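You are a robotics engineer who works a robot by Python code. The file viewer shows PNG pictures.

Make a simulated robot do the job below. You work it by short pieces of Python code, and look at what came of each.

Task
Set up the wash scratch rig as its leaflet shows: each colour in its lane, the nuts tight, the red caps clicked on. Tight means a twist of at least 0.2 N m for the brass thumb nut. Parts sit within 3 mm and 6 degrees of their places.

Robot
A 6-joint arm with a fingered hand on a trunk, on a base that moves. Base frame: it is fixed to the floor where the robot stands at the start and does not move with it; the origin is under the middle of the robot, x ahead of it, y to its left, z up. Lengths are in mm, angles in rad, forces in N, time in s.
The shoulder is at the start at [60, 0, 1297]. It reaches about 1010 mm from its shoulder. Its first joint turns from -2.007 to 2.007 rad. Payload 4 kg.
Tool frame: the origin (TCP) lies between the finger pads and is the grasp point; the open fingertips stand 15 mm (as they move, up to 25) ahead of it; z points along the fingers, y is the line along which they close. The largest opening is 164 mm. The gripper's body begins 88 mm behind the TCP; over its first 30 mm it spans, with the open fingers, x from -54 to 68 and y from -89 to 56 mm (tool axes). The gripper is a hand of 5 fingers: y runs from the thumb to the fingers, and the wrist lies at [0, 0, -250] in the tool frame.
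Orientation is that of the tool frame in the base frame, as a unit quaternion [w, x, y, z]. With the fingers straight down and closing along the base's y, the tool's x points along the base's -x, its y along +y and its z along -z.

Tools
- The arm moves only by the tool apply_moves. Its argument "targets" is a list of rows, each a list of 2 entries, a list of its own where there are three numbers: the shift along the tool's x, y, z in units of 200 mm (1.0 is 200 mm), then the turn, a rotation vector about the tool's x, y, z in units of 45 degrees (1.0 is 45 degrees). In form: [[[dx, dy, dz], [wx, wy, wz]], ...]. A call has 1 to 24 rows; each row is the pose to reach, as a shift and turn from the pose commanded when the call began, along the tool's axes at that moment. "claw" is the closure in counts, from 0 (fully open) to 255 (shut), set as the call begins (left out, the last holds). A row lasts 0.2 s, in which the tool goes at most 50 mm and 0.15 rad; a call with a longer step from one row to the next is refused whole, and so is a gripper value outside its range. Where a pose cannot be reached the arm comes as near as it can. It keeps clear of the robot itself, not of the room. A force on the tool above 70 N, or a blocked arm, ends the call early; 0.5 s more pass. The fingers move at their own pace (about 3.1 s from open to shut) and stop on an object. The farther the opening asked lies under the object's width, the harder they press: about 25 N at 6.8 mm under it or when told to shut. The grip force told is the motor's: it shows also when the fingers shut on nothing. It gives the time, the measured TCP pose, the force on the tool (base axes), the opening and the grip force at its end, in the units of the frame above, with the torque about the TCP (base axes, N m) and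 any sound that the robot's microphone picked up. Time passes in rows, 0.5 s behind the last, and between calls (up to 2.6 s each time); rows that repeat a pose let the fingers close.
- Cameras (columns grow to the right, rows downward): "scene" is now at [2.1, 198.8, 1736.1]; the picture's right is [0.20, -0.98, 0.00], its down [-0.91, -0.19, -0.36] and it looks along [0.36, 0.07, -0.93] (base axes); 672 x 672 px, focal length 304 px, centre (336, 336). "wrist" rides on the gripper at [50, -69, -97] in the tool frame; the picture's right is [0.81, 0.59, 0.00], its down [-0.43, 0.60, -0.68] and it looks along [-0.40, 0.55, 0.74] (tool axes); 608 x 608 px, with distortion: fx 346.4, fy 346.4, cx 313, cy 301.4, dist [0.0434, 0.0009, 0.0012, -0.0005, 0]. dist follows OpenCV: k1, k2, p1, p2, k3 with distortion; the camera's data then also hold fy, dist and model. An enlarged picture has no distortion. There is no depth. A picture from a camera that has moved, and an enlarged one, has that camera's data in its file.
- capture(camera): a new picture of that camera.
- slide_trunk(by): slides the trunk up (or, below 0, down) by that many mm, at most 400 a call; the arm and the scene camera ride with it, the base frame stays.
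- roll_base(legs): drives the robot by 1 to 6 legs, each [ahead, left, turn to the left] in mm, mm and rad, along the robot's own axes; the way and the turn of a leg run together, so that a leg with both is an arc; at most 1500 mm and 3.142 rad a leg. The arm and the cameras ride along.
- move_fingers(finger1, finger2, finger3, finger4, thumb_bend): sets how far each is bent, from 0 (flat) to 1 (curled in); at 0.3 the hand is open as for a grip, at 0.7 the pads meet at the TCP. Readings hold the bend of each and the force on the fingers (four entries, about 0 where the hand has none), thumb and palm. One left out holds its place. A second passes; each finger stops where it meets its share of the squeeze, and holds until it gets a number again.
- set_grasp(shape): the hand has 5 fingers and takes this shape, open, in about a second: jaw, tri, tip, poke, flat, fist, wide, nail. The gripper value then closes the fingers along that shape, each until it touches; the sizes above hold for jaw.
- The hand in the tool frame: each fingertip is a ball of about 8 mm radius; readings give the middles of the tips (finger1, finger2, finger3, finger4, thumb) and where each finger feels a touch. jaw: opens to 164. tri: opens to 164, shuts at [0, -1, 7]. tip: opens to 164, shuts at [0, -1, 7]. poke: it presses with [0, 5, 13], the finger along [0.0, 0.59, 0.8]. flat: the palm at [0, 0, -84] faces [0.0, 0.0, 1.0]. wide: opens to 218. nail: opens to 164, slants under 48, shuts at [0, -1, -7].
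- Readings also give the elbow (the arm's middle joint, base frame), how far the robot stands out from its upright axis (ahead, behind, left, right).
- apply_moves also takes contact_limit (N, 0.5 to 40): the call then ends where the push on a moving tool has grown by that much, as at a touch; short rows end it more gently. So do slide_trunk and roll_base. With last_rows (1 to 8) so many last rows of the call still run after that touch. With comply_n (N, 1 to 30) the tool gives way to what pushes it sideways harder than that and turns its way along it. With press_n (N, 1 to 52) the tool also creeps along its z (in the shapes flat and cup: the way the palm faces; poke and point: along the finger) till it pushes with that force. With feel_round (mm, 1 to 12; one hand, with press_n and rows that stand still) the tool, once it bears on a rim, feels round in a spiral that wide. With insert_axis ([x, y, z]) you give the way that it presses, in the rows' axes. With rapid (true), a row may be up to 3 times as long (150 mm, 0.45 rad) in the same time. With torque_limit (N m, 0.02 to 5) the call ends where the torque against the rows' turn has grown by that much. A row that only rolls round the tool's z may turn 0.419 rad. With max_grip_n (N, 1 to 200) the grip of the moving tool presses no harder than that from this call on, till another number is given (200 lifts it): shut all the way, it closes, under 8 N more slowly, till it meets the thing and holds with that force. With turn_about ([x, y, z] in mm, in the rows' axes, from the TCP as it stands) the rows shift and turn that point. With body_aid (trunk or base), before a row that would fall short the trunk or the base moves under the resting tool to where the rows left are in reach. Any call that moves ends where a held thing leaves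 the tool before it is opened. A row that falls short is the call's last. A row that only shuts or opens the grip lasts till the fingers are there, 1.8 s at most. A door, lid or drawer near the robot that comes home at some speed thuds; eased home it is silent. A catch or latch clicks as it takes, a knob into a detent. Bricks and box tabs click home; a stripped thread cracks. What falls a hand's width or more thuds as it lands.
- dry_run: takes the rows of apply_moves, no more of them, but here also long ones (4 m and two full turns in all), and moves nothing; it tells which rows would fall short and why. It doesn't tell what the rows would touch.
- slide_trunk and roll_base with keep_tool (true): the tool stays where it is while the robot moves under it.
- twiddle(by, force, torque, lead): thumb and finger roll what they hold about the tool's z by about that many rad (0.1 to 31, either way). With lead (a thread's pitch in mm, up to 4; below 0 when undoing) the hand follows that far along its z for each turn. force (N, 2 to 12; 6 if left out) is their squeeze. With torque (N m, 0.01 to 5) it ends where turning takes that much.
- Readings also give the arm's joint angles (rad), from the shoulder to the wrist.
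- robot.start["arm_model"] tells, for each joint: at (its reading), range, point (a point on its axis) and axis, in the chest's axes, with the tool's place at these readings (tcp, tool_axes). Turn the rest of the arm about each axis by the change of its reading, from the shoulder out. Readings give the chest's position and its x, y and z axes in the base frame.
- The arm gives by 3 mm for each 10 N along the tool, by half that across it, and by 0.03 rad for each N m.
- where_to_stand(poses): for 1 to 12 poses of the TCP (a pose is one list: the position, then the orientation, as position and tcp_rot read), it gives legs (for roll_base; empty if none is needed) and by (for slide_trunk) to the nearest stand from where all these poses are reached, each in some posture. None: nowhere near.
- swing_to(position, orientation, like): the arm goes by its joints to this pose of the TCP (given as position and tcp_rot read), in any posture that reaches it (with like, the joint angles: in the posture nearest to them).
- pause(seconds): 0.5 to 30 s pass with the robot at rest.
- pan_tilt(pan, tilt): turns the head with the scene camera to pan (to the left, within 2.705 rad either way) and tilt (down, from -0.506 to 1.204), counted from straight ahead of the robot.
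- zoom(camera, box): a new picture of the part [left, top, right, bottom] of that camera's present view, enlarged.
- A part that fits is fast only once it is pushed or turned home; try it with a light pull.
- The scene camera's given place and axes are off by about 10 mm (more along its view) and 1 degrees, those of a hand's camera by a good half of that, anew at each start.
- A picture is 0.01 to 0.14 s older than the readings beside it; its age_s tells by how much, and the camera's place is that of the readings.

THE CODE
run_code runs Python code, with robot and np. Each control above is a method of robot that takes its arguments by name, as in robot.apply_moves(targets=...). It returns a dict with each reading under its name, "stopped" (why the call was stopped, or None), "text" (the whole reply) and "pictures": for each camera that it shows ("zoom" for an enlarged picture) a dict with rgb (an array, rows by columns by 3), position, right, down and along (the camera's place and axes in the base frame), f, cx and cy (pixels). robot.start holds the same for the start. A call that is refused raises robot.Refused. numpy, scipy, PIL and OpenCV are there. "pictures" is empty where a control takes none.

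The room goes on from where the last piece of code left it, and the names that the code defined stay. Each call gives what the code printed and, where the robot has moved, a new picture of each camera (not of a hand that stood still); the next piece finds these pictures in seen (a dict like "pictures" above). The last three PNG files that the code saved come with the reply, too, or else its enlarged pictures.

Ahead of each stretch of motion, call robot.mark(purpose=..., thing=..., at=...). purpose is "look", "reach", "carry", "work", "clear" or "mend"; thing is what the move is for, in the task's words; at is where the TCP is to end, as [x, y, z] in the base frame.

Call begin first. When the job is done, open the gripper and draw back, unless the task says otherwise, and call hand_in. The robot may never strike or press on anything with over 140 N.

Request:
begin()

```text
The code runs in /workdir/runs/start0.
time: 0.0
position: [505.4, -120.8, 1188.6]
tcp_rot: [-0.001, 0.0, 1.0, 0.0]
ft_force: [-0.1, 0.3, -0.1]
wrist_torque: [0.01, 0.0, -0.01]
gripper_width: 163.9
finger_force: 0.0
shape: jaw
bend: [0.3, 0.3, 0.3, 0.3, 0.3]
finger forces: [0.0, 0.1, 0.0, 0.0, 0.0, 0.1]
fingertips: [[85.5, -28.3, 7.1], [53.2, 72.9, 7.0], [-53.3, 73.4, 6.8], [-84.7, -27.8, 7.4], [0.2, -89.9, 6.7]]
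joint angles: [0.265, 0.188, 0.0, 1.983, 0.0, 0.97, -1.836]
elbow: [160.7, -25.2, 1635.5]
trunk travel left (down, up): [-825.0, 165.0]
robot x, y, heading: [2.2, 0.5, -0.0]
stands out: [602.0, 308.0, 308.0, 308.0]
chest position: [1.7, 0.3, 1297.0]
chest axes: [[1.0, 0.0, -0.0011], [0.0, 1.0, -0.0005], [0.0011, 0.0005, 1.0]]
head pan, tilt: [0.204, 1.197]
at 0 s; pictures: scene, wrist
```

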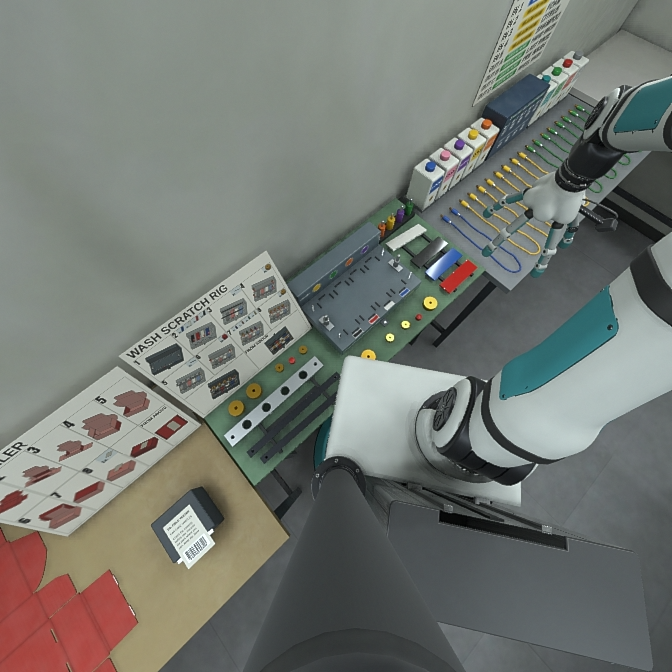

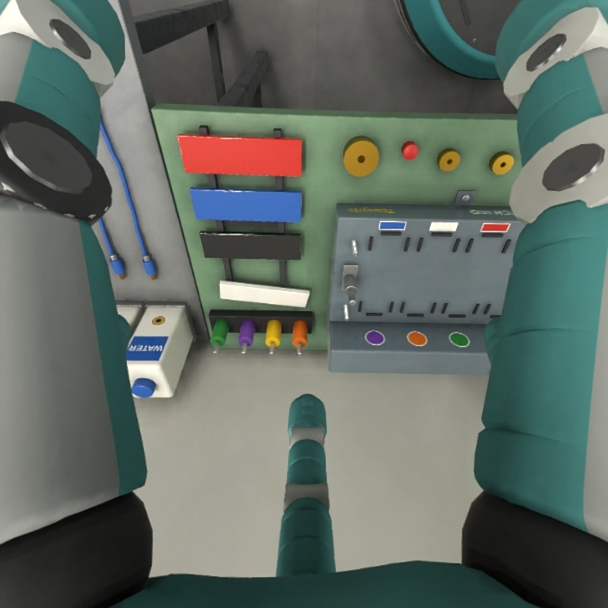

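```python
import json
from PIL import Image
s=robot.start
for k,v in s.items():
    if k!='pictures': print(k, v)
for c,p in s['pictures'].items():
    print(c,{k:(v if k!='rgb' else v.shape) for k,v in p.items()})
z=robot.zoom(camera='scene',box=[115,240,315,440])
Image.fromarray(z['pictures']['zoom']['rgb']).save('leaf.png')
z=robot.zoom(camera='scene',box=[285,180,495,390])
Image.fromarray(z['pictures']['zoom']['rgb']).save('rig.png')
z=robot.zoom(camera='scene',box=[200,320,380,500])
Image.fromarray(z['pictures']['zoom']['rgb']).save('left.png')
print(z['pictures']['zoom']['rgb'].shape, z['text'])
```

```text
stopped None
text time: 0.0
position: [505.4, -120.8, 1188.6]
tcp_rot: [-0.001, 0.0, 1.0, 0.0]
ft_force: [-0.1, 0.3, -0.1]
wrist_torque: [0.01, 0.0, -0.01]
gripper_width: 163.9
finger_force: 0.0
shape: jaw
bend: [0.3, 0.3, 0.3, 0.3, 0.3]
finger forces: [0.0, 0.1, 0.0, 0.0, 0.0, 0.1]
fingertips: [[85.5, -28.3, 7.1], [53.2, 72.9, 7.0], [-53.3, 73.4, 6.8], [-84.7, -27.8, 7.4], [0.2, -89.9, 6.7]]
joint angles: [0.265, 0.188, 0.0, 1.983, 0.0, 0.97, -1.836]
elbow: [160.7, -25.2, 1635.5]
trunk travel left (down, up): [-825.0, 165.0]
robot x, y, heading: [2.2, 0.5, -0.0]
stands out: [602.0, 308.0, 308.0, 308.0]
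chest position: [1.7, 0.3, 1297.0]
chest axes: [[1.0, 0.0, -0.0011], [0.0, 1.0, -0.0005], [0.0011, 0.0005, 1.0]]
head pan, tilt: [0.204, 1.197]
time 0.0
position [505.4, -120.8, 1188.6]
tcp_rot [-0.001, 0.0, 1.0, 0.0]
ft_force [-0.1, 0.3, -0.1]
wrist_torque [0.01, 0.0, -0.01]
gripper_width 163.9
finger_force 0.0
shape jaw
bend [0.3, 0.3, 0.3, 0.3, 0.3]
finger forces [0.0, 0.1, 0.0, 0.0, 0.0, 0.1]
fingertips [[85.5, -28.3, 7.1], [53.2, 72.9, 7.0], [-53.3, 73.4, 6.8], [-84.7, -27.8, 7.4], [0.2, -89.9, 6.7]]
joint angles [0.265, 0.188, 0.0, 1.983, 0.0, 0.97, -1.836]
elbow [160.7, -25.2, 1635.5]
trunk travel left (down, up) [-825.0, 165.0]
robot x, y, heading [2.2, 0.5, -0.0]
stands out [602.0, 308.0, 308.0, 308.0]
chest position [1.7, 0.3, 1297.0]
chest axes [[1.0, 0.0, -0.0011], [0.0, 1.0, -0.0005], [0.0011, 0.0005, 1.0]]
head pan, tilt [0.204, 1.197]
arm_model {'at': [0.26529, 0.18884, 0.0, 1.98304, -0.00017, 0.9697, -1.83609], 'range': [[-1.95477, 1.95477], [-0.31416, 2.70526], [0.0, 0.0], [0.03491, 2.56563], [-2.86234, 2.86234], [-1.41372, 1.41372], [-3.00197, 3.00197]], 'point': [[58.7, -0.6, -99.6], [58.6, -0.6, 0.4], [77.7, -5.9, 104.4], [159.1, -28.2, 339.7], [283.3, -61.9, 298.8], [502.3, -121.2, 143.5], [502.4, -121.2, 73.5]], 'axis': [[0.0011, 0.0005, -1.0], [0.2621, 0.965, 0.0007], [0.0, 0.0, 0.0], [0.2621, 0.965, 0.0007], [0.7965, -0.2159, -0.5648], [0.2621, 0.9651, 0.0007], [0.0011, 0.0004, -1.0]], 'slides': [False, False, False, False, False, False, False], 'tcp': [502.6, -121.1, -106.5], 'tool_axes': [[-1.0, -0.0001, -0.0011], [-0.0001, 1.0, 0.0004], [0.0011, 0.0004, -1.0]]}
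scene {'position': array([   2.1,  198.8, 1736.1]), 'right': array([ 2.025e-01, -9.793e-01,  2.000e-04]), 'down': array([-0.9124, -0.1887, -0.3633]), 'along': array([ 0.3558,  0.0733, -0.9317]), 'f': 303.5, 'cx': 336.0, 'cy': 336.0, 'age_s': 0.049, 'rgb': (672, 672, 3)}
wrist {'position': array([ 456.7, -188.5, 1286.3]), 'right': array([-0.8099,  0.5865,  0.0011]), 'down': array([0.4323, 0.5956, 0.677 ]), 'along': array([ 0.3965,  0.5489, -0.7359]), 'f': 346.4, 'cx': 313.0, 'cy': 301.4, 'fy': 346.4, 'dist': array([ 0.0434,  0.0009,  0.0012, -0.0005,  0.    ]), 'model': 'radial', 'age_s': 0.045, 'rgb': (608, 608, 3)}
(672, 672, 3) 3.73 times; it has an f, cx and cy of its own
at 0 s; pictures: leaf.png, rig.png, left.png
```

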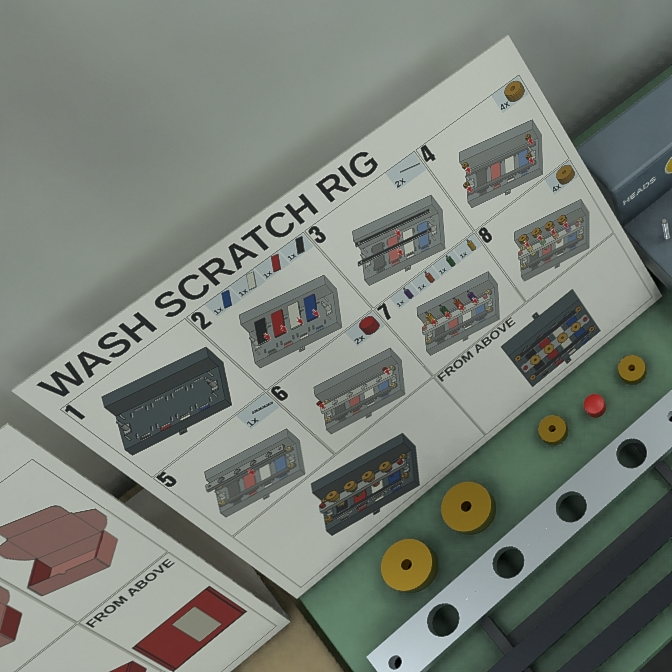

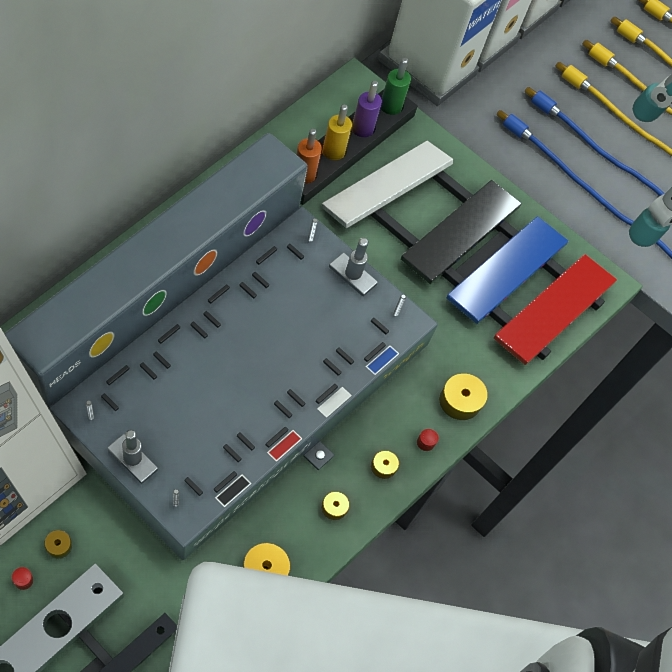

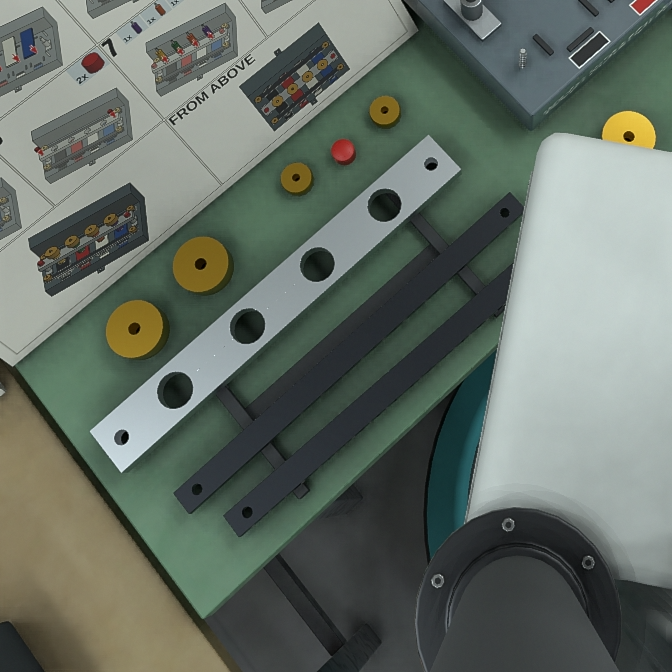

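```python
import cv2
def zoomcam(cam,box):
    return robot.zoom(camera=cam,box=[float(b) for b in box])['pictures']['zoom']
def ray(p,u,v):
    if 'dist' in p and p.get('dist') is not None:
        K=np.array([[p['f'],0,p['cx']],[0,p.get('fy',p['f']),p['cy']],[0,0,1]])
        x,y=cv2.undistortPoints(np.array([[[u,v]]],float),K,np.array(p['dist'],float))[0,0]
    else:
        x=(u-p['cx'])/p['f'];y=(v-p['cy'])/p.get('fy',p['f'])
    d=np.array(p['right'])*x+np.array(p['down'])*y+np.array(p['along'])
    return np.array(p['position'],float),d/np.linalg.norm(d)
def proj(p,X):
    X=np.atleast_2d(np.array(X,float))-np.array(p['position'])
    x=X@p['right'];y=X@p['down'];z=X@p['along']
    x=x/z;y=y/z
    if 'dist' in p and p.get('dist') is not None:
        k1,k2,p1,p2,k3=p['dist'];r2=x*x+y*y
        rad=1+k1*r2+k2*r2*r2+k3*r2**3
        x,y=x*rad+2*p1*x*y+p2*(r2+2*x*x), y*rad+p1*(r2+2*y*y)+2*p2*x*y
    return np.stack([x*p['f']+p['cx'],y*p.get('fy',p['f'])+p['cy']],-1)
def onz(p,u,v,z):
    o,d=ray(p,u,v);return o+d*(z-o[2])/d[2]
def tri(obs):
    A=np.zeros((3,3));b=np.zeros(3)
    rs=[ray(*o) for o in obs]
    for o,d in rs:
        M=np.eye(3)-np.outer(d,d);A+=M;b+=M@o
    X=np.linalg.solve(A,b)
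    return X,[float(np.linalg.norm(np.cross(X-o,d))) for o,d in rs]
S0=s['pictures']['scene'];W0=s['pictures']['wrist']
# leaflet corners in the scene picture
c=np.array([[12,391],[508,36],[662,298],[300,601]],float)*200/672+[115,240]
dst=np.array([[0,0],[1800,0],[1800,1300],[0,1300]],float)
H=cv2.getPerspectiveTransform(dst.astype('f4'),c.astype('f4'))
yy,xx=np.mgrid[0:1300,0:1800]
uv=cv2.perspectiveTransform(np.stack([xx,yy],-1).astype('f4'),H)
out=np.zeros((1300,1800,3),'u1')
for bx in (115,210):
  for by in (245,325):
    p=zoomcam('scene',[bx,by,bx+110,by+110])
    sc=p['f']/S0['f']
    mu=(uv[...,0]-S0['cx'])*sc+p['cx'];mv=(uv[...,1]-S0['cy'])*sc+p['cy']
    im=cv2.remap(p['rgb'],mu.astype('f4'),mv.astype('f4'),cv2.INTER_CUBIC)
    m=(mu>2)&(mu<669)&(mv>2)&(mv<669)
    out[m]=im[m]
print({k:v for k,v in p.items() if k!='rgb'})
Image.fromarray(out).save('leaflet.png')
```

```text
{'position': array([   2.1,  198.8, 1736.1]), 'right': array([ 2.025e-01, -9.793e-01,  2.000e-04]), 'down': array([-0.9124, -0.1887, -0.3633]), 'along': array([ 0.3558,  0.0733, -0.9317]), 'f': 1854.1, 'cx': 769.7, 'cy': 67.2, 'age_s': 0.049}
at 0 s; pictures: leaflet.png
```

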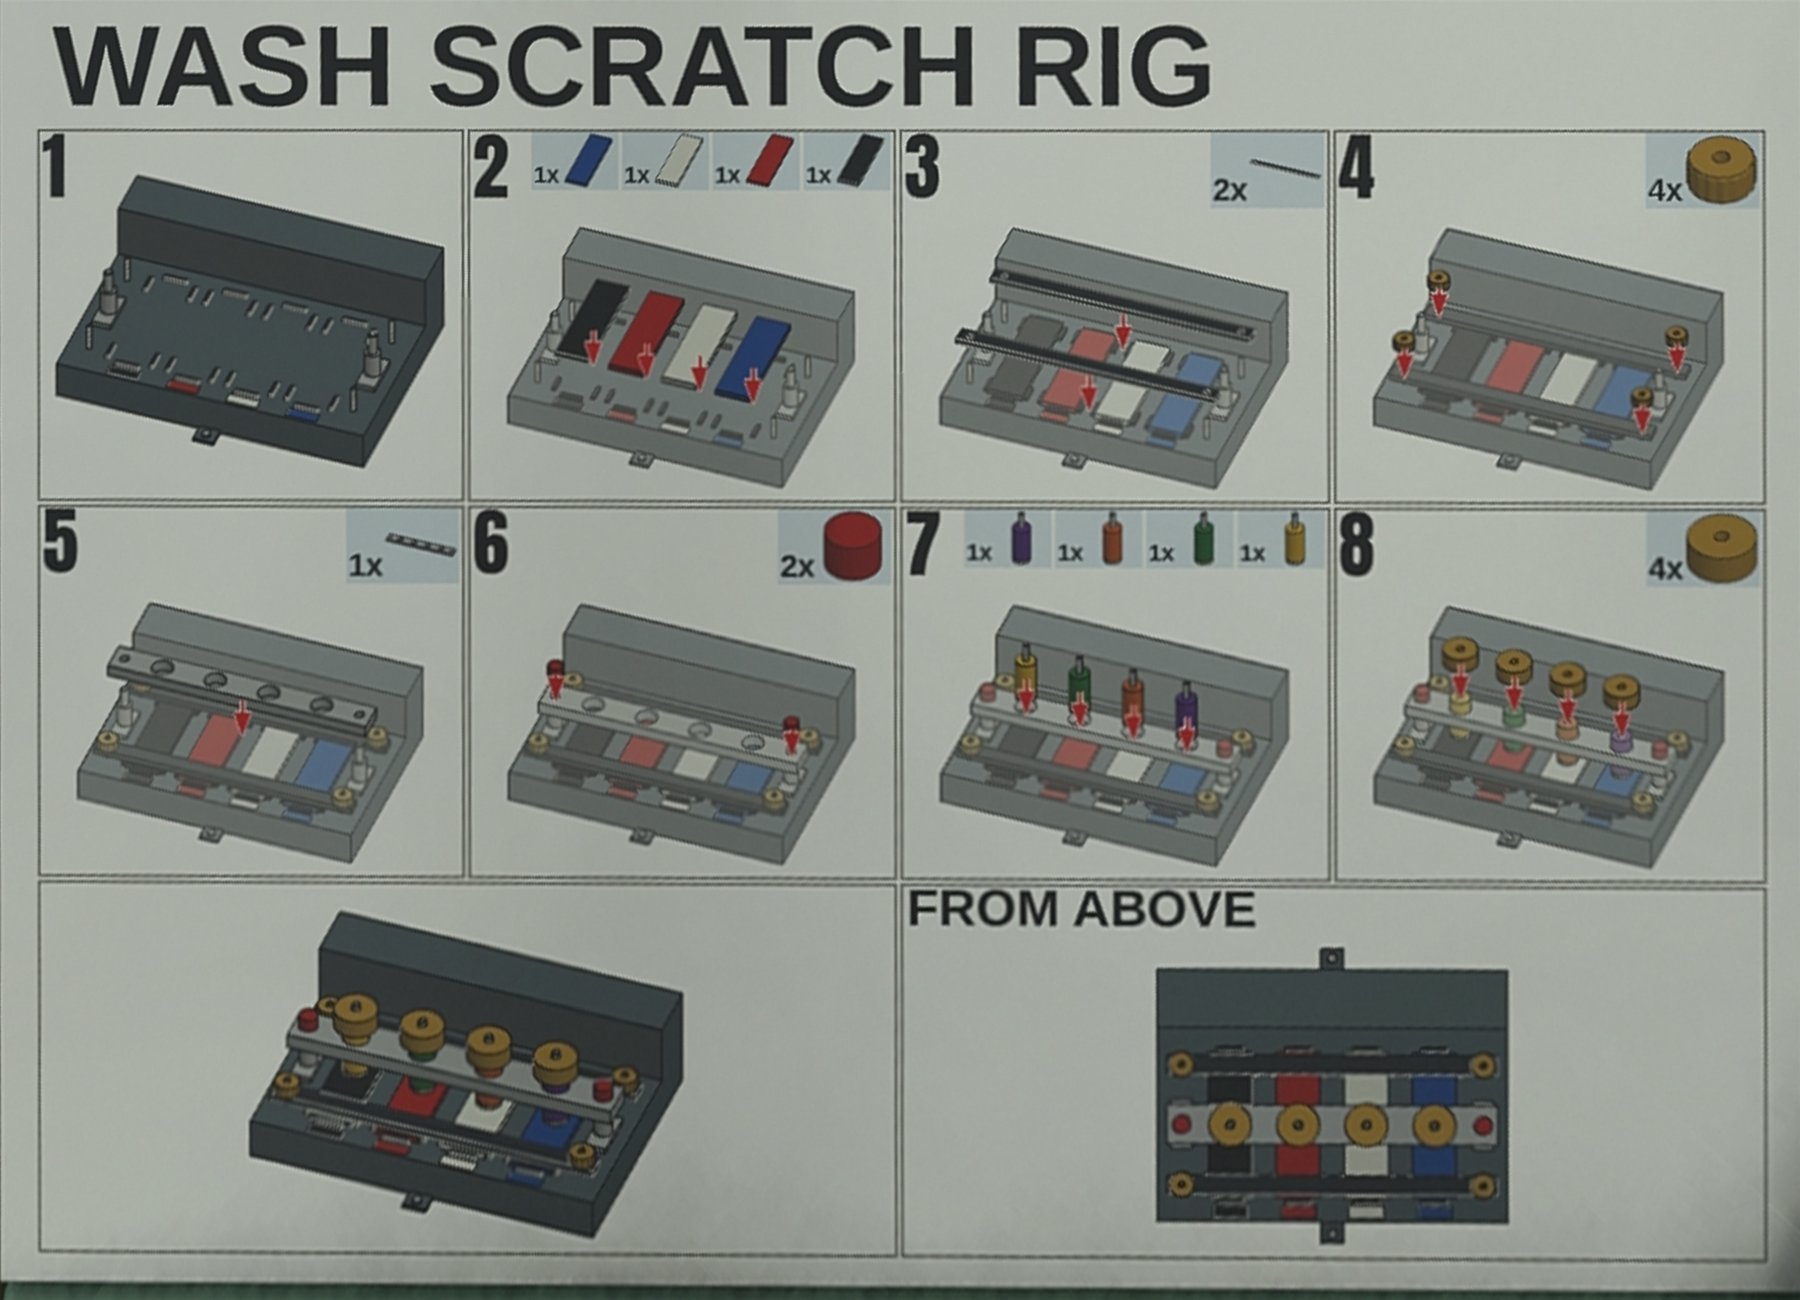

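```python
Z={}
def zs(name,cam,box,save=True):
    p=zoomcam(cam,box);Z[name]=p
    if save: Image.fromarray(p['rgb']).save(name+'.png')
    return p
zs('w1','wrist',[160,110,340,290]);zs('w2','wrist',[325,120,525,320]);zs('w3','wrist',[195,255,375,435]);
```

```text
at 0 s; pictures: w1.png, w2.png, w3.png
```

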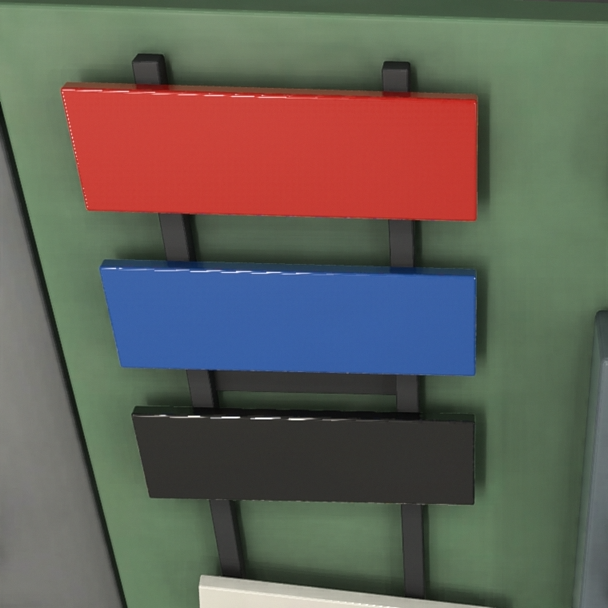

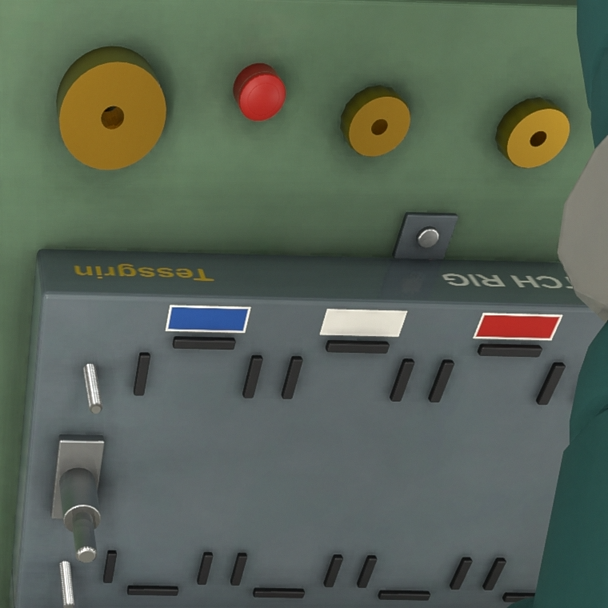

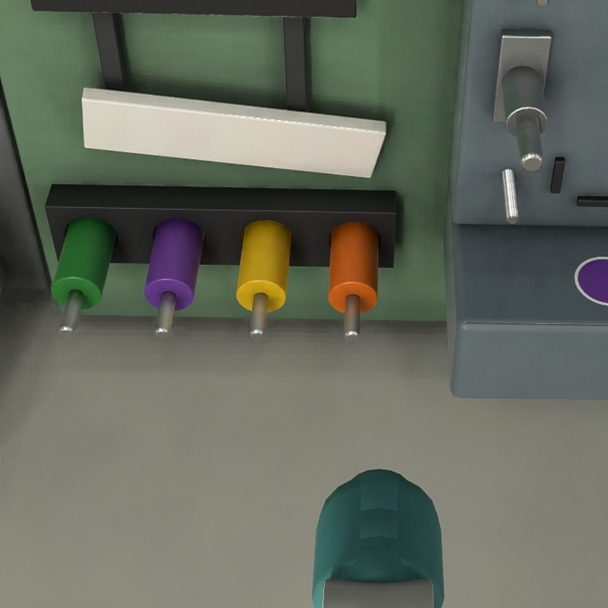

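```python
zs('s1','scene',[372,190,484,302]);zs('s2','scene',[335,240,447,352]);zs('s3','scene',[285,255,397,367]);
```

```text
at 0 s; pictures: s1.png, s2.png, s3.png
```

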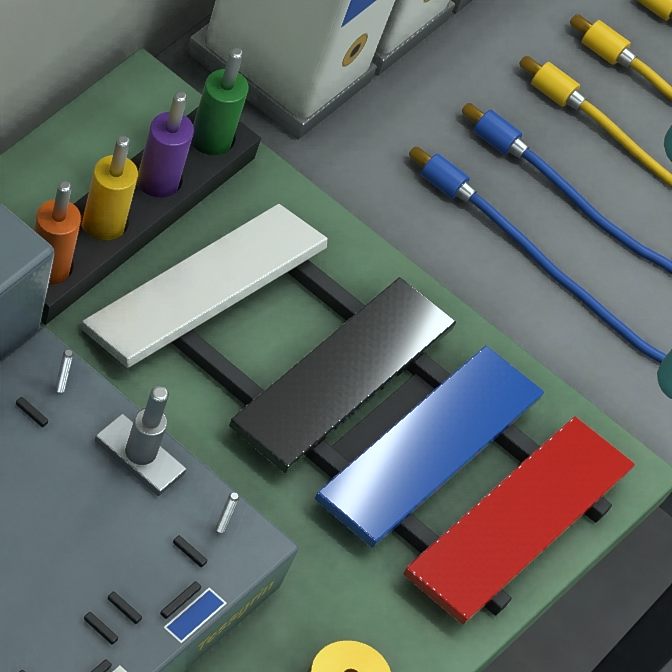

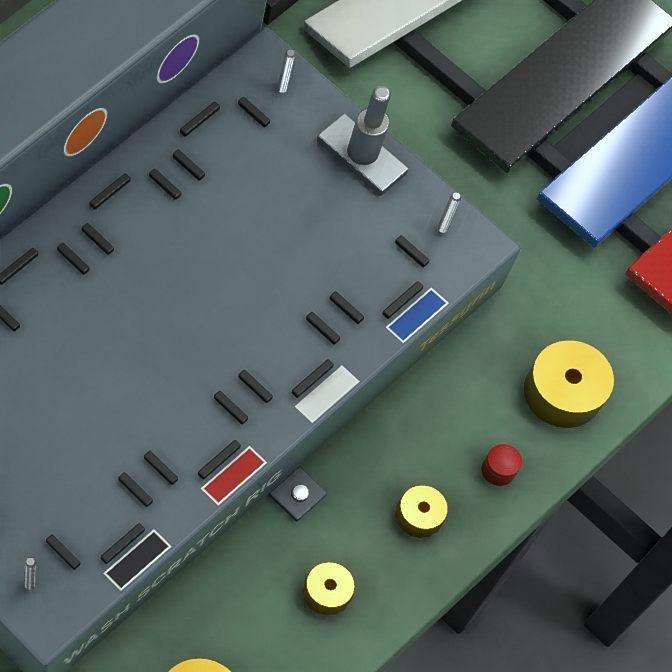

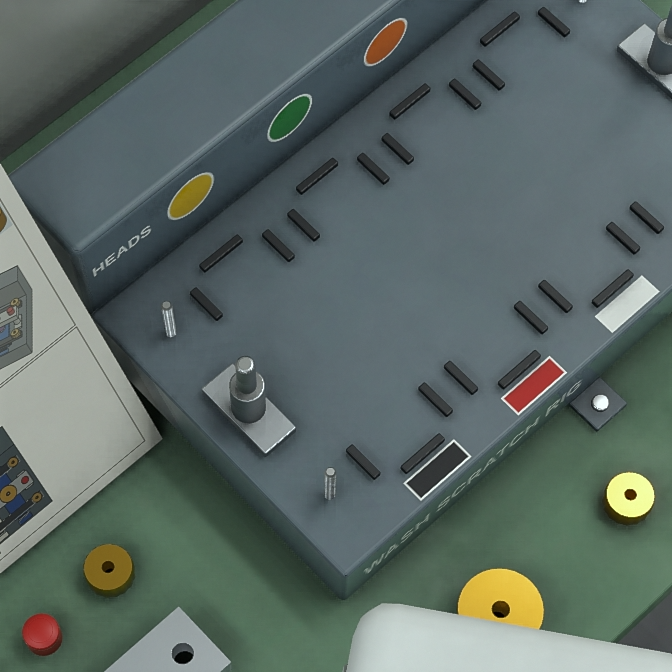

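```python
np.set_printoptions(precision=1,suppress=True,linewidth=150)
M={
'red_fr':[('w1',62,89),('s1',634,464)],'red_fl':[('w1',478,97),('s1',464,619)],'red_bl':[('w1',477,220),('s1',406,572)],'red_br':[('w1',87,210),('s1',577,417)],
'blue_fr':[('w1',101,267),('s1',544,392)],'blue_fl':[('w1',476,277),('s1',373,541)],'blue_bl':[('w1',475,375),('s1',316,494)],'blue_br':[('w1',121,366),('s1',487,346)],
'blk_fr':[('w1',132,415),('s1',456,322)],'blk_fl':[('w1',475,421),('s1',286,467)],'blk_bl':[('w1',474,504),('s1',230,422)],'blk_br':[('w1',150,497),('s1',401,277)],
'wh_fr':[('w3',83,98),('s1',327,241)],'wh_fl':[('w3',386,131),('s1',128,361)],'wh_bl':[('w3',372,177),('s1',82,322)],'wh_br':[('w3',85,147),('s1',280,204)],
'wt1':[('w2',112.5,117),('s2',573.5,376)],'cap1':[('w2',262,98),('s2',505,460)],'nut1':[('w2',379.5,127),('s2',424,507)],'nut2':[('w2',538,138.5),('s2',330.5,584.5)],
'screw':[('w2',428,238),('s2',300.5,492.5)],'postR':[('w2',85,554),('s2',381,93.5)],'studFR':[('w2',96,409),('s2',456,196)],'studBR':[('w3',512,219),('s2',290,53)],
'hg':[('w3',67,331),('s1',236,53)],'hp':[('w3',163,331),('s1',180,97)],'hy':[('w3',257,332),('s1',123,141)],'ho':[('w3',352,333),('s1',65,187)],
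'lb1':[('w2',170,305),('s2',448,305)],'lb2':[('w2',251,307),('s2',403,342)],'lb3':[('w2',246,333),('s2',386,326)],'lb4':[('w2',165,331),('s2',431,289)],
'lr1':[('w2',483,312),('s2',267,464)],'lr2':[('w2',562,314),('s2',219,504)],'lr3':[('w2',553,341),('s2',201,487)],'lr4':[('w2',473,338),('s2',249,447)],
}
P={}
for k,o in M.items():
    X,e=tri([(Z[n],u,v) for n,u,v in o]);P[k]=X;print(k,X,np.round(e,1))
```

```text
red_fr [ 680.3 -164.5  842.3] [12.1 12.1]
red_fl [558.4 -75.3 845.9] [10.8 10.8]
red_bl [585.4 -40.5 842.5] [8.8 8.8]
red_br [ 709.6 -130.7  838.2] [11.1 11.1]
blue_fr [ 725.8 -111.6  834.6] [11.3 11.3]
blue_fl [601.4 -21.1 841. ] [9.9 9.9]
blue_bl [628.8  14.1 838.1] [8.8 8.8]
blue_br [755.7 -76.5 830.8] [10.6 10.6]
blk_fr [771.3 -57.1 829.3] [10.1 10.1]
blk_fl [643.5  32.9 837.2] [9.3 9.3]
blk_bl [671.1  68.8 834.7] [7.8 7.8]
blk_br [799.5 -21.5 828.1] [9.7 9.7]
wh_fr [813.6  27.2 834.6] [8.2 8.2]
wh_fl [701.3 133.8 835.8] [7.3 7.3]
wh_bl [733.5 164.5 823.9] [7.2 7.2]
wh_br [846.5  56.9 823.4] [8.3 8.3]
wt1 [510.  -15.5 849.7] [8.7 8.7]
cap1 [456.2  14.9 844.3] [7.5 7.5]
nut1 [421.2  54.5 843.2] [6.8 6.8]
nut2 [368.3  97.7 842.7] [5.7 5.7]
screw [420.7 120.2 834.4] [6. 6.]
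postR [614.9 121.  924.3] [6.9 6.9]
studFR [575.6  70.  900.4] [7.8 7.8]
studBR [653.4 171.7 895.9] [6.7 6.7]
hg [891.9 106.6 892.8] [6.5 6.5]
hp [848.7 135.1 895. ] [6.7 6.7]
hy [807.2 163.4 896.9] [6.7 6.7]
ho [765.1 191.4 899.1] [6.4 6.4]
lb1 [528.3  61.2 870. ] [7.3 7.3]
lb2 [499.7  82.2 871.8] [7.5 7.5]
lb3 [507.2  92.6 872.2] [7.4 7.4]
lb4 [536.4  71.5 869.7] [7.2 7.2]
lr1 [416.1 143.3 871.7] [5.5 5.5]
lr2 [388.3 164.1 872.5] [5.5 5.5]
lr3 [395.5 174.9 873.5] [5.4 5.4]
lr4 [424.  154.  871.4] [5.5 5.5]
at 0 s; pictures: none, as the robot has not moved
```

```python
zs('sh','scene',[470,160,600,290]);zs('wh','wrist',[250,380,370,500]);zs('sall','scene',[280,330,620,670]);
from scipy.spatial.transform import Rotation as Rot
def q2R(q): return Rot.from_quat([q[1],q[2],q[3],q[0]]).as_matrix()
def R2q(R):
    q=Rot.from_matrix(R).as_quat();return [float(q[3]),float(q[0]),float(q[1]),float(q[2])]
R0=q2R(s['tcp_rot']);p0=np.array(s['position'])
tips=p0+np.array(s['fingertips'])@R0.T
print(proj(Z['sh'],tips));print(proj(Z['wh'],tips))
print(R0.T@(W0['position']-p0), np.round(R0.T@W0['right'],4).tolist(),np.round(R0.T@W0['down'],4).tolist(),np.round(R0.T@W0['along'],4).tolist())
```

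```text
[[350.1 629.9]
 [ 99.7 522.2]
 [104.  324.3]
 [335.1 307.1]
 [492.9 484.4]]
[[ 1426.  -1718.7]
 [ 1313.2  -265.2]
 [  319.3   125.9]
 [ -661.5  -274.6]
 [ -781.8 -1714.1]]
[ 48.9 -67.7 -97.6] [0.8099, 0.5865, 0.0005] [-0.4309, 0.5956, -0.6779] [-0.398, 0.5489, 0.7351]
at 0 s; pictures: sh.png, wh.png, sall.png
```

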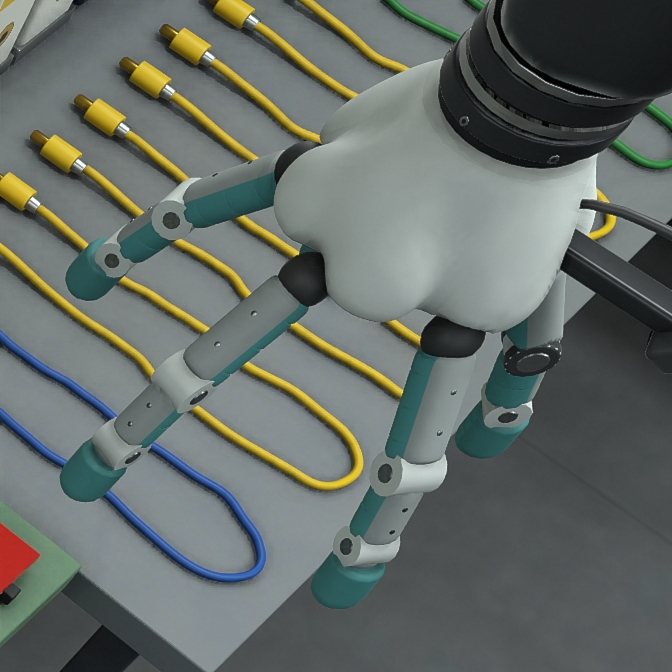

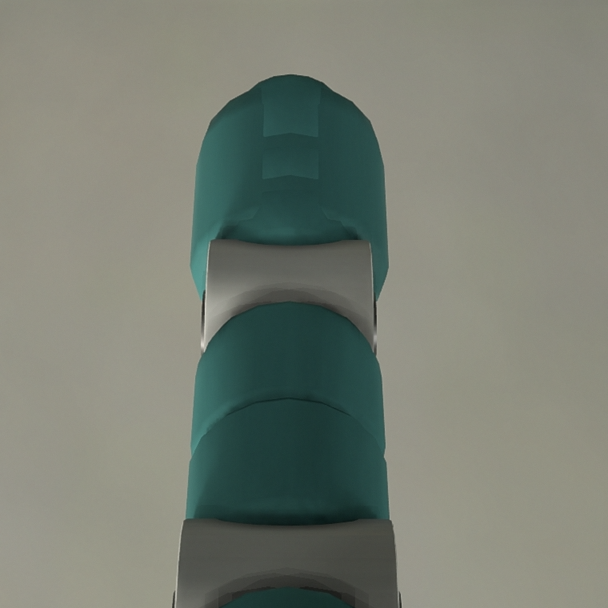

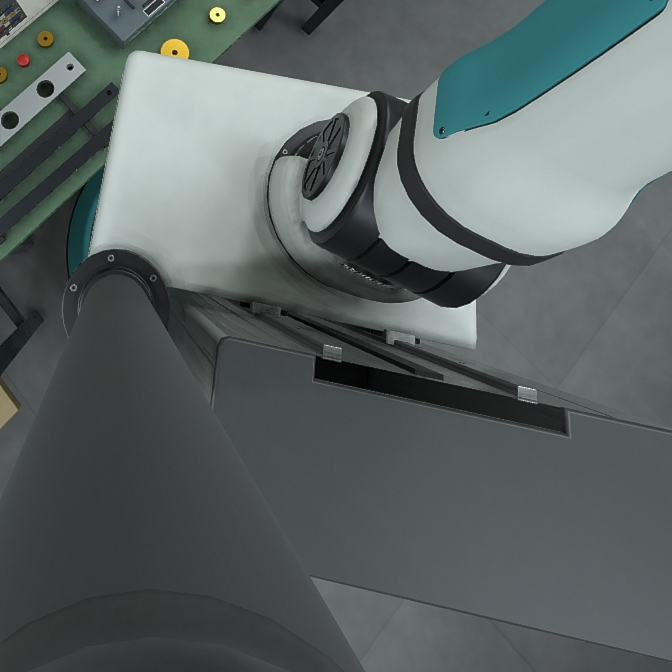

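```python
from scipy.optimize import least_squares
CAL={'scene':np.zeros(6),'wrist':np.zeros(6)}
def camof(name): return 'scene' if name[0]=='s' else 'wrist'
def corr(p,cam,d=None):
    d=CAL[cam] if d is None else d
    Rc=np.stack([p['right'],p['down'],p['along']],1).astype(float)
    U,_,Vt=np.linalg.svd(Rc);Rc=U@Vt
    q=dict(p);q['position']=np.array(p['position'],float)+Rc@d[:3]
    R2=Rc@Rot.from_rotvec(d[3:]).as_matrix()
    q['right'],q['down'],q['along']=R2[:,0],R2[:,1],R2[:,2]
    return q
def C(name): return corr(Z[name],camof(name))
KN=[('sh',341,583,tips[0],1.0),('sh',87,477,tips[1],1.0),('sh',90,276,tips[2],1.0),('sh',481,432,tips[4],1.0),('wh',289,150,tips[2],1.5)]
groups={'panel':[k for k in M if k[:3] in('red','blu','blk','wh_')],'deck':[k for k in M if k[:2] in('lb','lr')],'heads':['hg','hp','hy','ho'],'nut':['nut1','nut2'],'stud':['studFR','studBR']}
keys=list(M)
def res(x):
    ds,dw=x[:6],x[6:12];X=x[12:].reshape(-1,3);r=[]
    r+=list(ds[:3]/8)+list(ds[3:]/0.015)+list(dw[:3]/4)+list(dw[3:]/0.008)
    cs={n:corr(Z[n],camof(n),ds if n[0]=='s' else dw) for n in Z}
    for i,k in enumerate(keys):
        for n,u,v in M[k]: r+=list((proj(cs[n],X[i])[0]-[u,v])/1.5)
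    for n,u,v,Xk,sg in KN:
        o,d=ray(cs[n],u,v);r+=list(np.cross(Xk-o,d)/sg)
    for g in groups.values():
        z=np.array([X[keys.index(k),2] for k in g]);r+=list((z-z.mean())/0.3)
    return np.array(r)
x0=np.r_[np.zeros(12),np.array([P[k] for k in keys]).ravel()]
sol=least_squares(res,x0,x_scale='jac',loss='soft_l1')
CAL['scene']=sol.x[:6];CAL['wrist']=sol.x[6:12]
print(sol.cost,CAL['scene'][:3],np.degrees(CAL['scene'][3:]),CAL['wrist'][:3],np.degrees(CAL['wrist'][3:]))
cov=np.linalg.inv(sol.jac.T@sol.jac);print(np.sqrt(np.diag(cov))[:15]*np.r_[1,1,1,57,57,57,1,1,1,57,57,57,1,1,1])
for i,k in enumerate(keys):
    P[k]=sol.x[12+3*i:15+3*i];print(k,P[k],np.round(tri([(C(n),u,v) for n,u,v in M[k]])[1],1))
```

```text
25.872343090429716 [2.5 2.5 2.6] [-0.7  0.1  1.2] [ 2.2 -1.6  0.8] [ 0.3  0.3 -0.2]
[4.  4.  4.7 0.3 0.3 0.3 1.7 1.8 1.5 0.3 0.3 0.3 3.5 2.2 4.1]
red_fr [ 665.6 -170.2  838.1] [0.4 0.4]
red_fl [546.3 -81.1 838.1] [1.3 1.3]
red_bl [572.9 -45.9 838.2] [0.7 0.7]
red_br [ 692.2 -136.   838.2] [0.2 0.2]
blue_fr [ 705.7 -117.2  838.2] [0.2 0.2]
blue_fl [587.7 -27.2 838.1] [0.6 0.6]
blue_bl [613.8   7.3 838.2] [0.2 0.2]
blue_br [732.5 -82.9 838.2] [0.1 0.1]
blk_fr [746.5 -64.1 838.2] [0.2 0.2]
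blk_fl [627.7  25.4 838.2] [0.4 0.4]
blk_bl [653.9  60.1 838.2] [0.6 0.6]
blk_br [772.8 -29.7 838.2] [0. 0.]
wh_fr [791.2  19.6 838.2] [0.6 0.6]
wh_fl [683.9 124.1 838.2] [0.2 0.2]
wh_bl [708.3 147.8 838.1] [0. 0.]
wh_br [814.8  44.9 838.1] [0.2 0.2]
wt1 [498.7 -20.4 842.4] [0.3 0.3]
cap1 [445.2  10.8 836.6] [0. 0.]
nut1 [410.2  50.6 836.1] [0. 0.]
nut2 [357.5  94.2 836.1] [0. 0.]
screw [410.  115.8 829.2] [0.1 0.1]
postR [600.1 111.8 925.8] [0.1 0.1]
studFR [562.4  62.9 899.3] [0. 0.]
studBR [636.9 160.7 899.3] [0.1 0.1]
hg [857.7  92.  905.7] [0.1 0.1]
hp [819.  120.4 905.7] [0.2 0.2]
hy [781.2 148.9 905.6] [0.3 0.3]
ho [742.8 177.3 905.7] [0.3 0.3]
lb1 [516.1  55.1 868.1] [0.5 0.5]
lb2 [488.2  76.6 868.2] [0.2 0.2]
lb3 [495.8  86.8 868.2] [0.3 0.3]
lb4 [524.1  65.2 868.1] [0.5 0.5]
lr1 [405.7 138.3 868.1] [0.4 0.4]
lr2 [378.  159.6 868.2] [0.1 0.1]
lr3 [385.4 170.6 868.3] [0.1 0.1]
lr4 [413.5 148.8 868.1] [0.3 0.3]
at 0 s; pictures: none, as the robot has not moved
```

```python
TH=np.radians(53.0)
U=np.array([np.sin(TH),-np.cos(TH),0]);V=np.array([np.cos(TH),np.sin(TH),0]);EZ=np.array([0,0,1.])
def T2B(u,v,z): return U*u+V*v+EZ*z
def B2T(X): X=np.array(X,float);return np.stack([X@U,X@V,X[...,2]],-1)
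def ortho(ps,u0,u1,v0,v1,z,res=1.0,grid=50,name=None):
    us=np.arange(u0,u1,res)+res/2;vs=np.arange(v1,v0,-res)-res/2
    uu,vv=np.meshgrid(us,vs);X=uu[...,None]*U+vv[...,None]*V+EZ*z
    out=np.zeros(uu.shape+(3,),'u1')
    for p in ps:
        q=proj(p,X.reshape(-1,3)).reshape(uu.shape+(2,))-0.5
        h,w=p['rgb'].shape[:2]
        m=(q[...,0]>0)&(q[...,0]<w-1)&(q[...,1]>0)&(q[...,1]<h-1)&((X-p['position'])@p['along']>0)
        im=cv2.remap(p['rgb'],q[...,0].astype('f4'),q[...,1].astype('f4'),cv2.INTER_LINEAR);out[m]=im[m]
    if grid:
        ov=out.copy()
        for g in np.arange(np.ceil(u0/grid)*grid,u1,grid):
            x=int((g-u0)/res);cv2.line(ov,(x,0),(x,out.shape[0]),(0,255,255),1)
        for g in np.arange(np.ceil(v0/grid)*grid,v1,grid):
            y=int((v1-g)/res);cv2.line(ov,(0,y),(out.shape[1],y),(0,255,255),1)
        out=cv2.addWeighted(ov,0.25,out,0.75,0)
        for g in np.arange(np.ceil(u0/grid)*grid,u1,grid):
            cv2.putText(out,'%d'%g,(int((g-u0)/res)+2,12),0,0.4,(255,255,0),1)
        for g in np.arange(np.ceil(v0/grid)*grid,v1,grid):
            cv2.putText(out,'%d'%g,(2,int((v1-g)/res)-2),0,0.4,(255,255,0),1)
    if name: Image.fromarray(out).save(name+'.png')
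    return out
Z['s0']=S0;Z['w0']=W0
zs('s4','scene',[205,385,317,497],False);zs('s5','scene',[250,335,362,447],False);zs('s6','scene',[390,240,502,352],False)
ortho([C(n) for n in ['s0','s1','s6','s2','s3','s4','s5']],-500,800,100,800,824,0.8,name='map')
for k in P: print(k,B2T(P[k]))
```

```text
red_fr [634.  264.6 838.1]
red_fl [485.1 264.  838.1]
red_bl [485.2 308.1 838.2]
red_br [634.6 308.  838.2]
blue_fr [634.2 331.1 838.2]
blue_fl [485.7 332.  838.1]
blue_bl [485.8 375.2 838.2]
blue_br [634.9 374.6 838.2]
blk_fr [634.8 398.1 838.2]
blk_fl [486.  398.1 838.2]
blk_bl [486.  441.5 838.2]
blk_br [635.1 441.3 838.2]
wh_fr [620.1 491.8 838.2]
wh_fl [471.5 510.7 838.2]
wh_bl [476.7 544.3 838.1]
wh_br [623.7 526.2 838.1]
wt1 [410.5 283.9 842.4]
cap1 [349.1 276.6 836.6]
nut1 [297.2 287.3 836.1]
nut2 [228.8 290.4 836.1]
screw [257.7 339.2 829.2]
postR [412.  450.4 925.8]
studFR [411.3 388.7 899.3]
studBR [411.9 511.6 899.3]
hg [629.7 589.7 905.7]
hp [581.6 589.1 905.7]
hy [534.3 589.  905.6]
ho [486.5 588.6 905.7]
lb1 [379.  354.6 868.1]
lb2 [343.8 355.  868.2]
lb3 [343.7 367.8 868.2]
lb4 [379.3 367.5 868.1]
lr1 [240.8 354.6 868.1]
lr2 [205.9 355.  868.2]
lr3 [205.1 368.2 868.3]
lr4 [240.7 367.7 868.1]
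at 0 s; pictures: map.png
```

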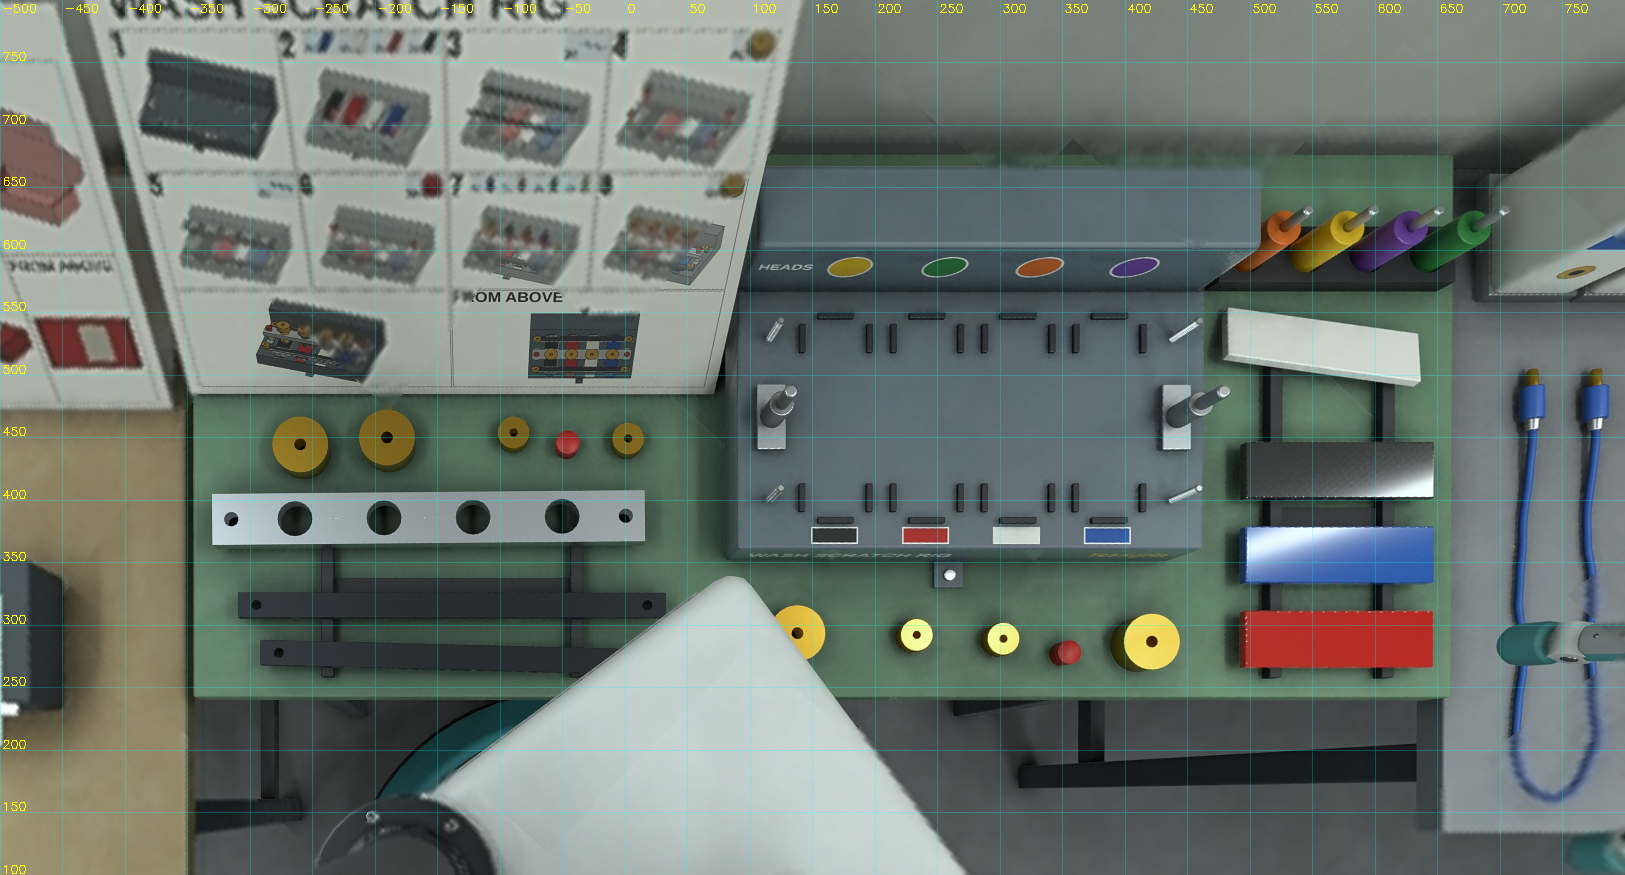

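```python
groups['panel']=[k for k in M if k[:3] in('red','blu','blk')]
sol=least_squares(res,sol.x,x_scale='jac',loss='soft_l1')
CAL['scene']=sol.x[:6];CAL['wrist']=sol.x[6:12]
print(sol.cost,CAL['scene'][:3],np.degrees(CAL['scene'][3:]),CAL['wrist'][:3],np.degrees(CAL['wrist'][3:]))
for i,k in enumerate(keys):
    P[k]=sol.x[12+3*i:15+3*i];print(k,B2T(P[k]),np.round(tri([(C(n),u,v) for n,u,v in M[k]])[1],1))
zs('w4','wrist',[210,240,320,350]);zs('s7','scene',[378,205,438,265]);
```

```text
13.696436318930754 [2.  2.2 2.9] [-0.8  0.2  1.2] [ 2.3 -1.4  0.9] [ 0.4  0.3 -0.2]
red_fr [634.1 264.2 838.1] [0.4 0.4]
red_fl [485.2 263.7 838.1] [1.3 1.3]
red_bl [485.3 307.7 838.1] [0.7 0.7]
red_br [634.7 307.6 838.2] [0.2 0.2]
blue_fr [634.2 330.7 838.1] [0.2 0.2]
blue_fl [485.8 331.6 838.1] [0.6 0.6]
blue_bl [485.9 374.8 838.1] [0.2 0.2]
blue_br [634.9 374.2 838.1] [0. 0.]
blk_fr [634.8 397.7 838.1] [0.2 0.2]
blk_fl [486.1 397.6 838.1] [0.4 0.4]
blk_bl [486.1 441.1 838.1] [0.6 0.6]
blk_br [635.1 440.9 838.2] [0. 0.]
wh_fr [617.2 485.9 846.1] [0.6 0.6]
wh_fl [471.1 508.8 840.4] [0.2 0.2]
wh_bl [477.9 550.6 829.8] [0. 0.]
wh_br [624.5 526.9 836.3] [0.1 0.1]
wt1 [410.6 283.5 842.4] [0.3 0.3]
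cap1 [349.2 276.2 836.6] [0. 0.]
nut1 [297.3 286.9 836.1] [0. 0.]
nut2 [228.9 290.  836.1] [0. 0.]
screw [257.8 338.8 829.1] [0.1 0.1]
postR [412.  450.1 925.6] [0.1 0.1]
studFR [411.4 388.4 899.1] [0. 0.]
studBR [412.  511.2 899.1] [0.1 0.1]
hg [629.7 589.3 905.4] [0.1 0.1]
hp [581.7 588.7 905.3] [0.2 0.2]
hy [534.4 588.7 905.3] [0.3 0.3]
ho [486.6 588.2 905.3] [0.3 0.3]
lb1 [379.1 354.3 868. ] [0.5 0.5]
lb2 [343.9 354.6 868. ] [0.2 0.2]
lb3 [343.8 367.4 868.1] [0.3 0.3]
lb4 [379.4 367.2 868. ] [0.5 0.5]
lr1 [240.9 354.3 868. ] [0.4 0.4]
lr2 [206.  354.6 868. ] [0.1 0.1]
lr3 [205.2 367.8 868.1] [0.1 0.1]
lr4 [240.8 367.4 868. ] [0.3 0.3]
at 0 s; pictures: w4.png, s7.png
```

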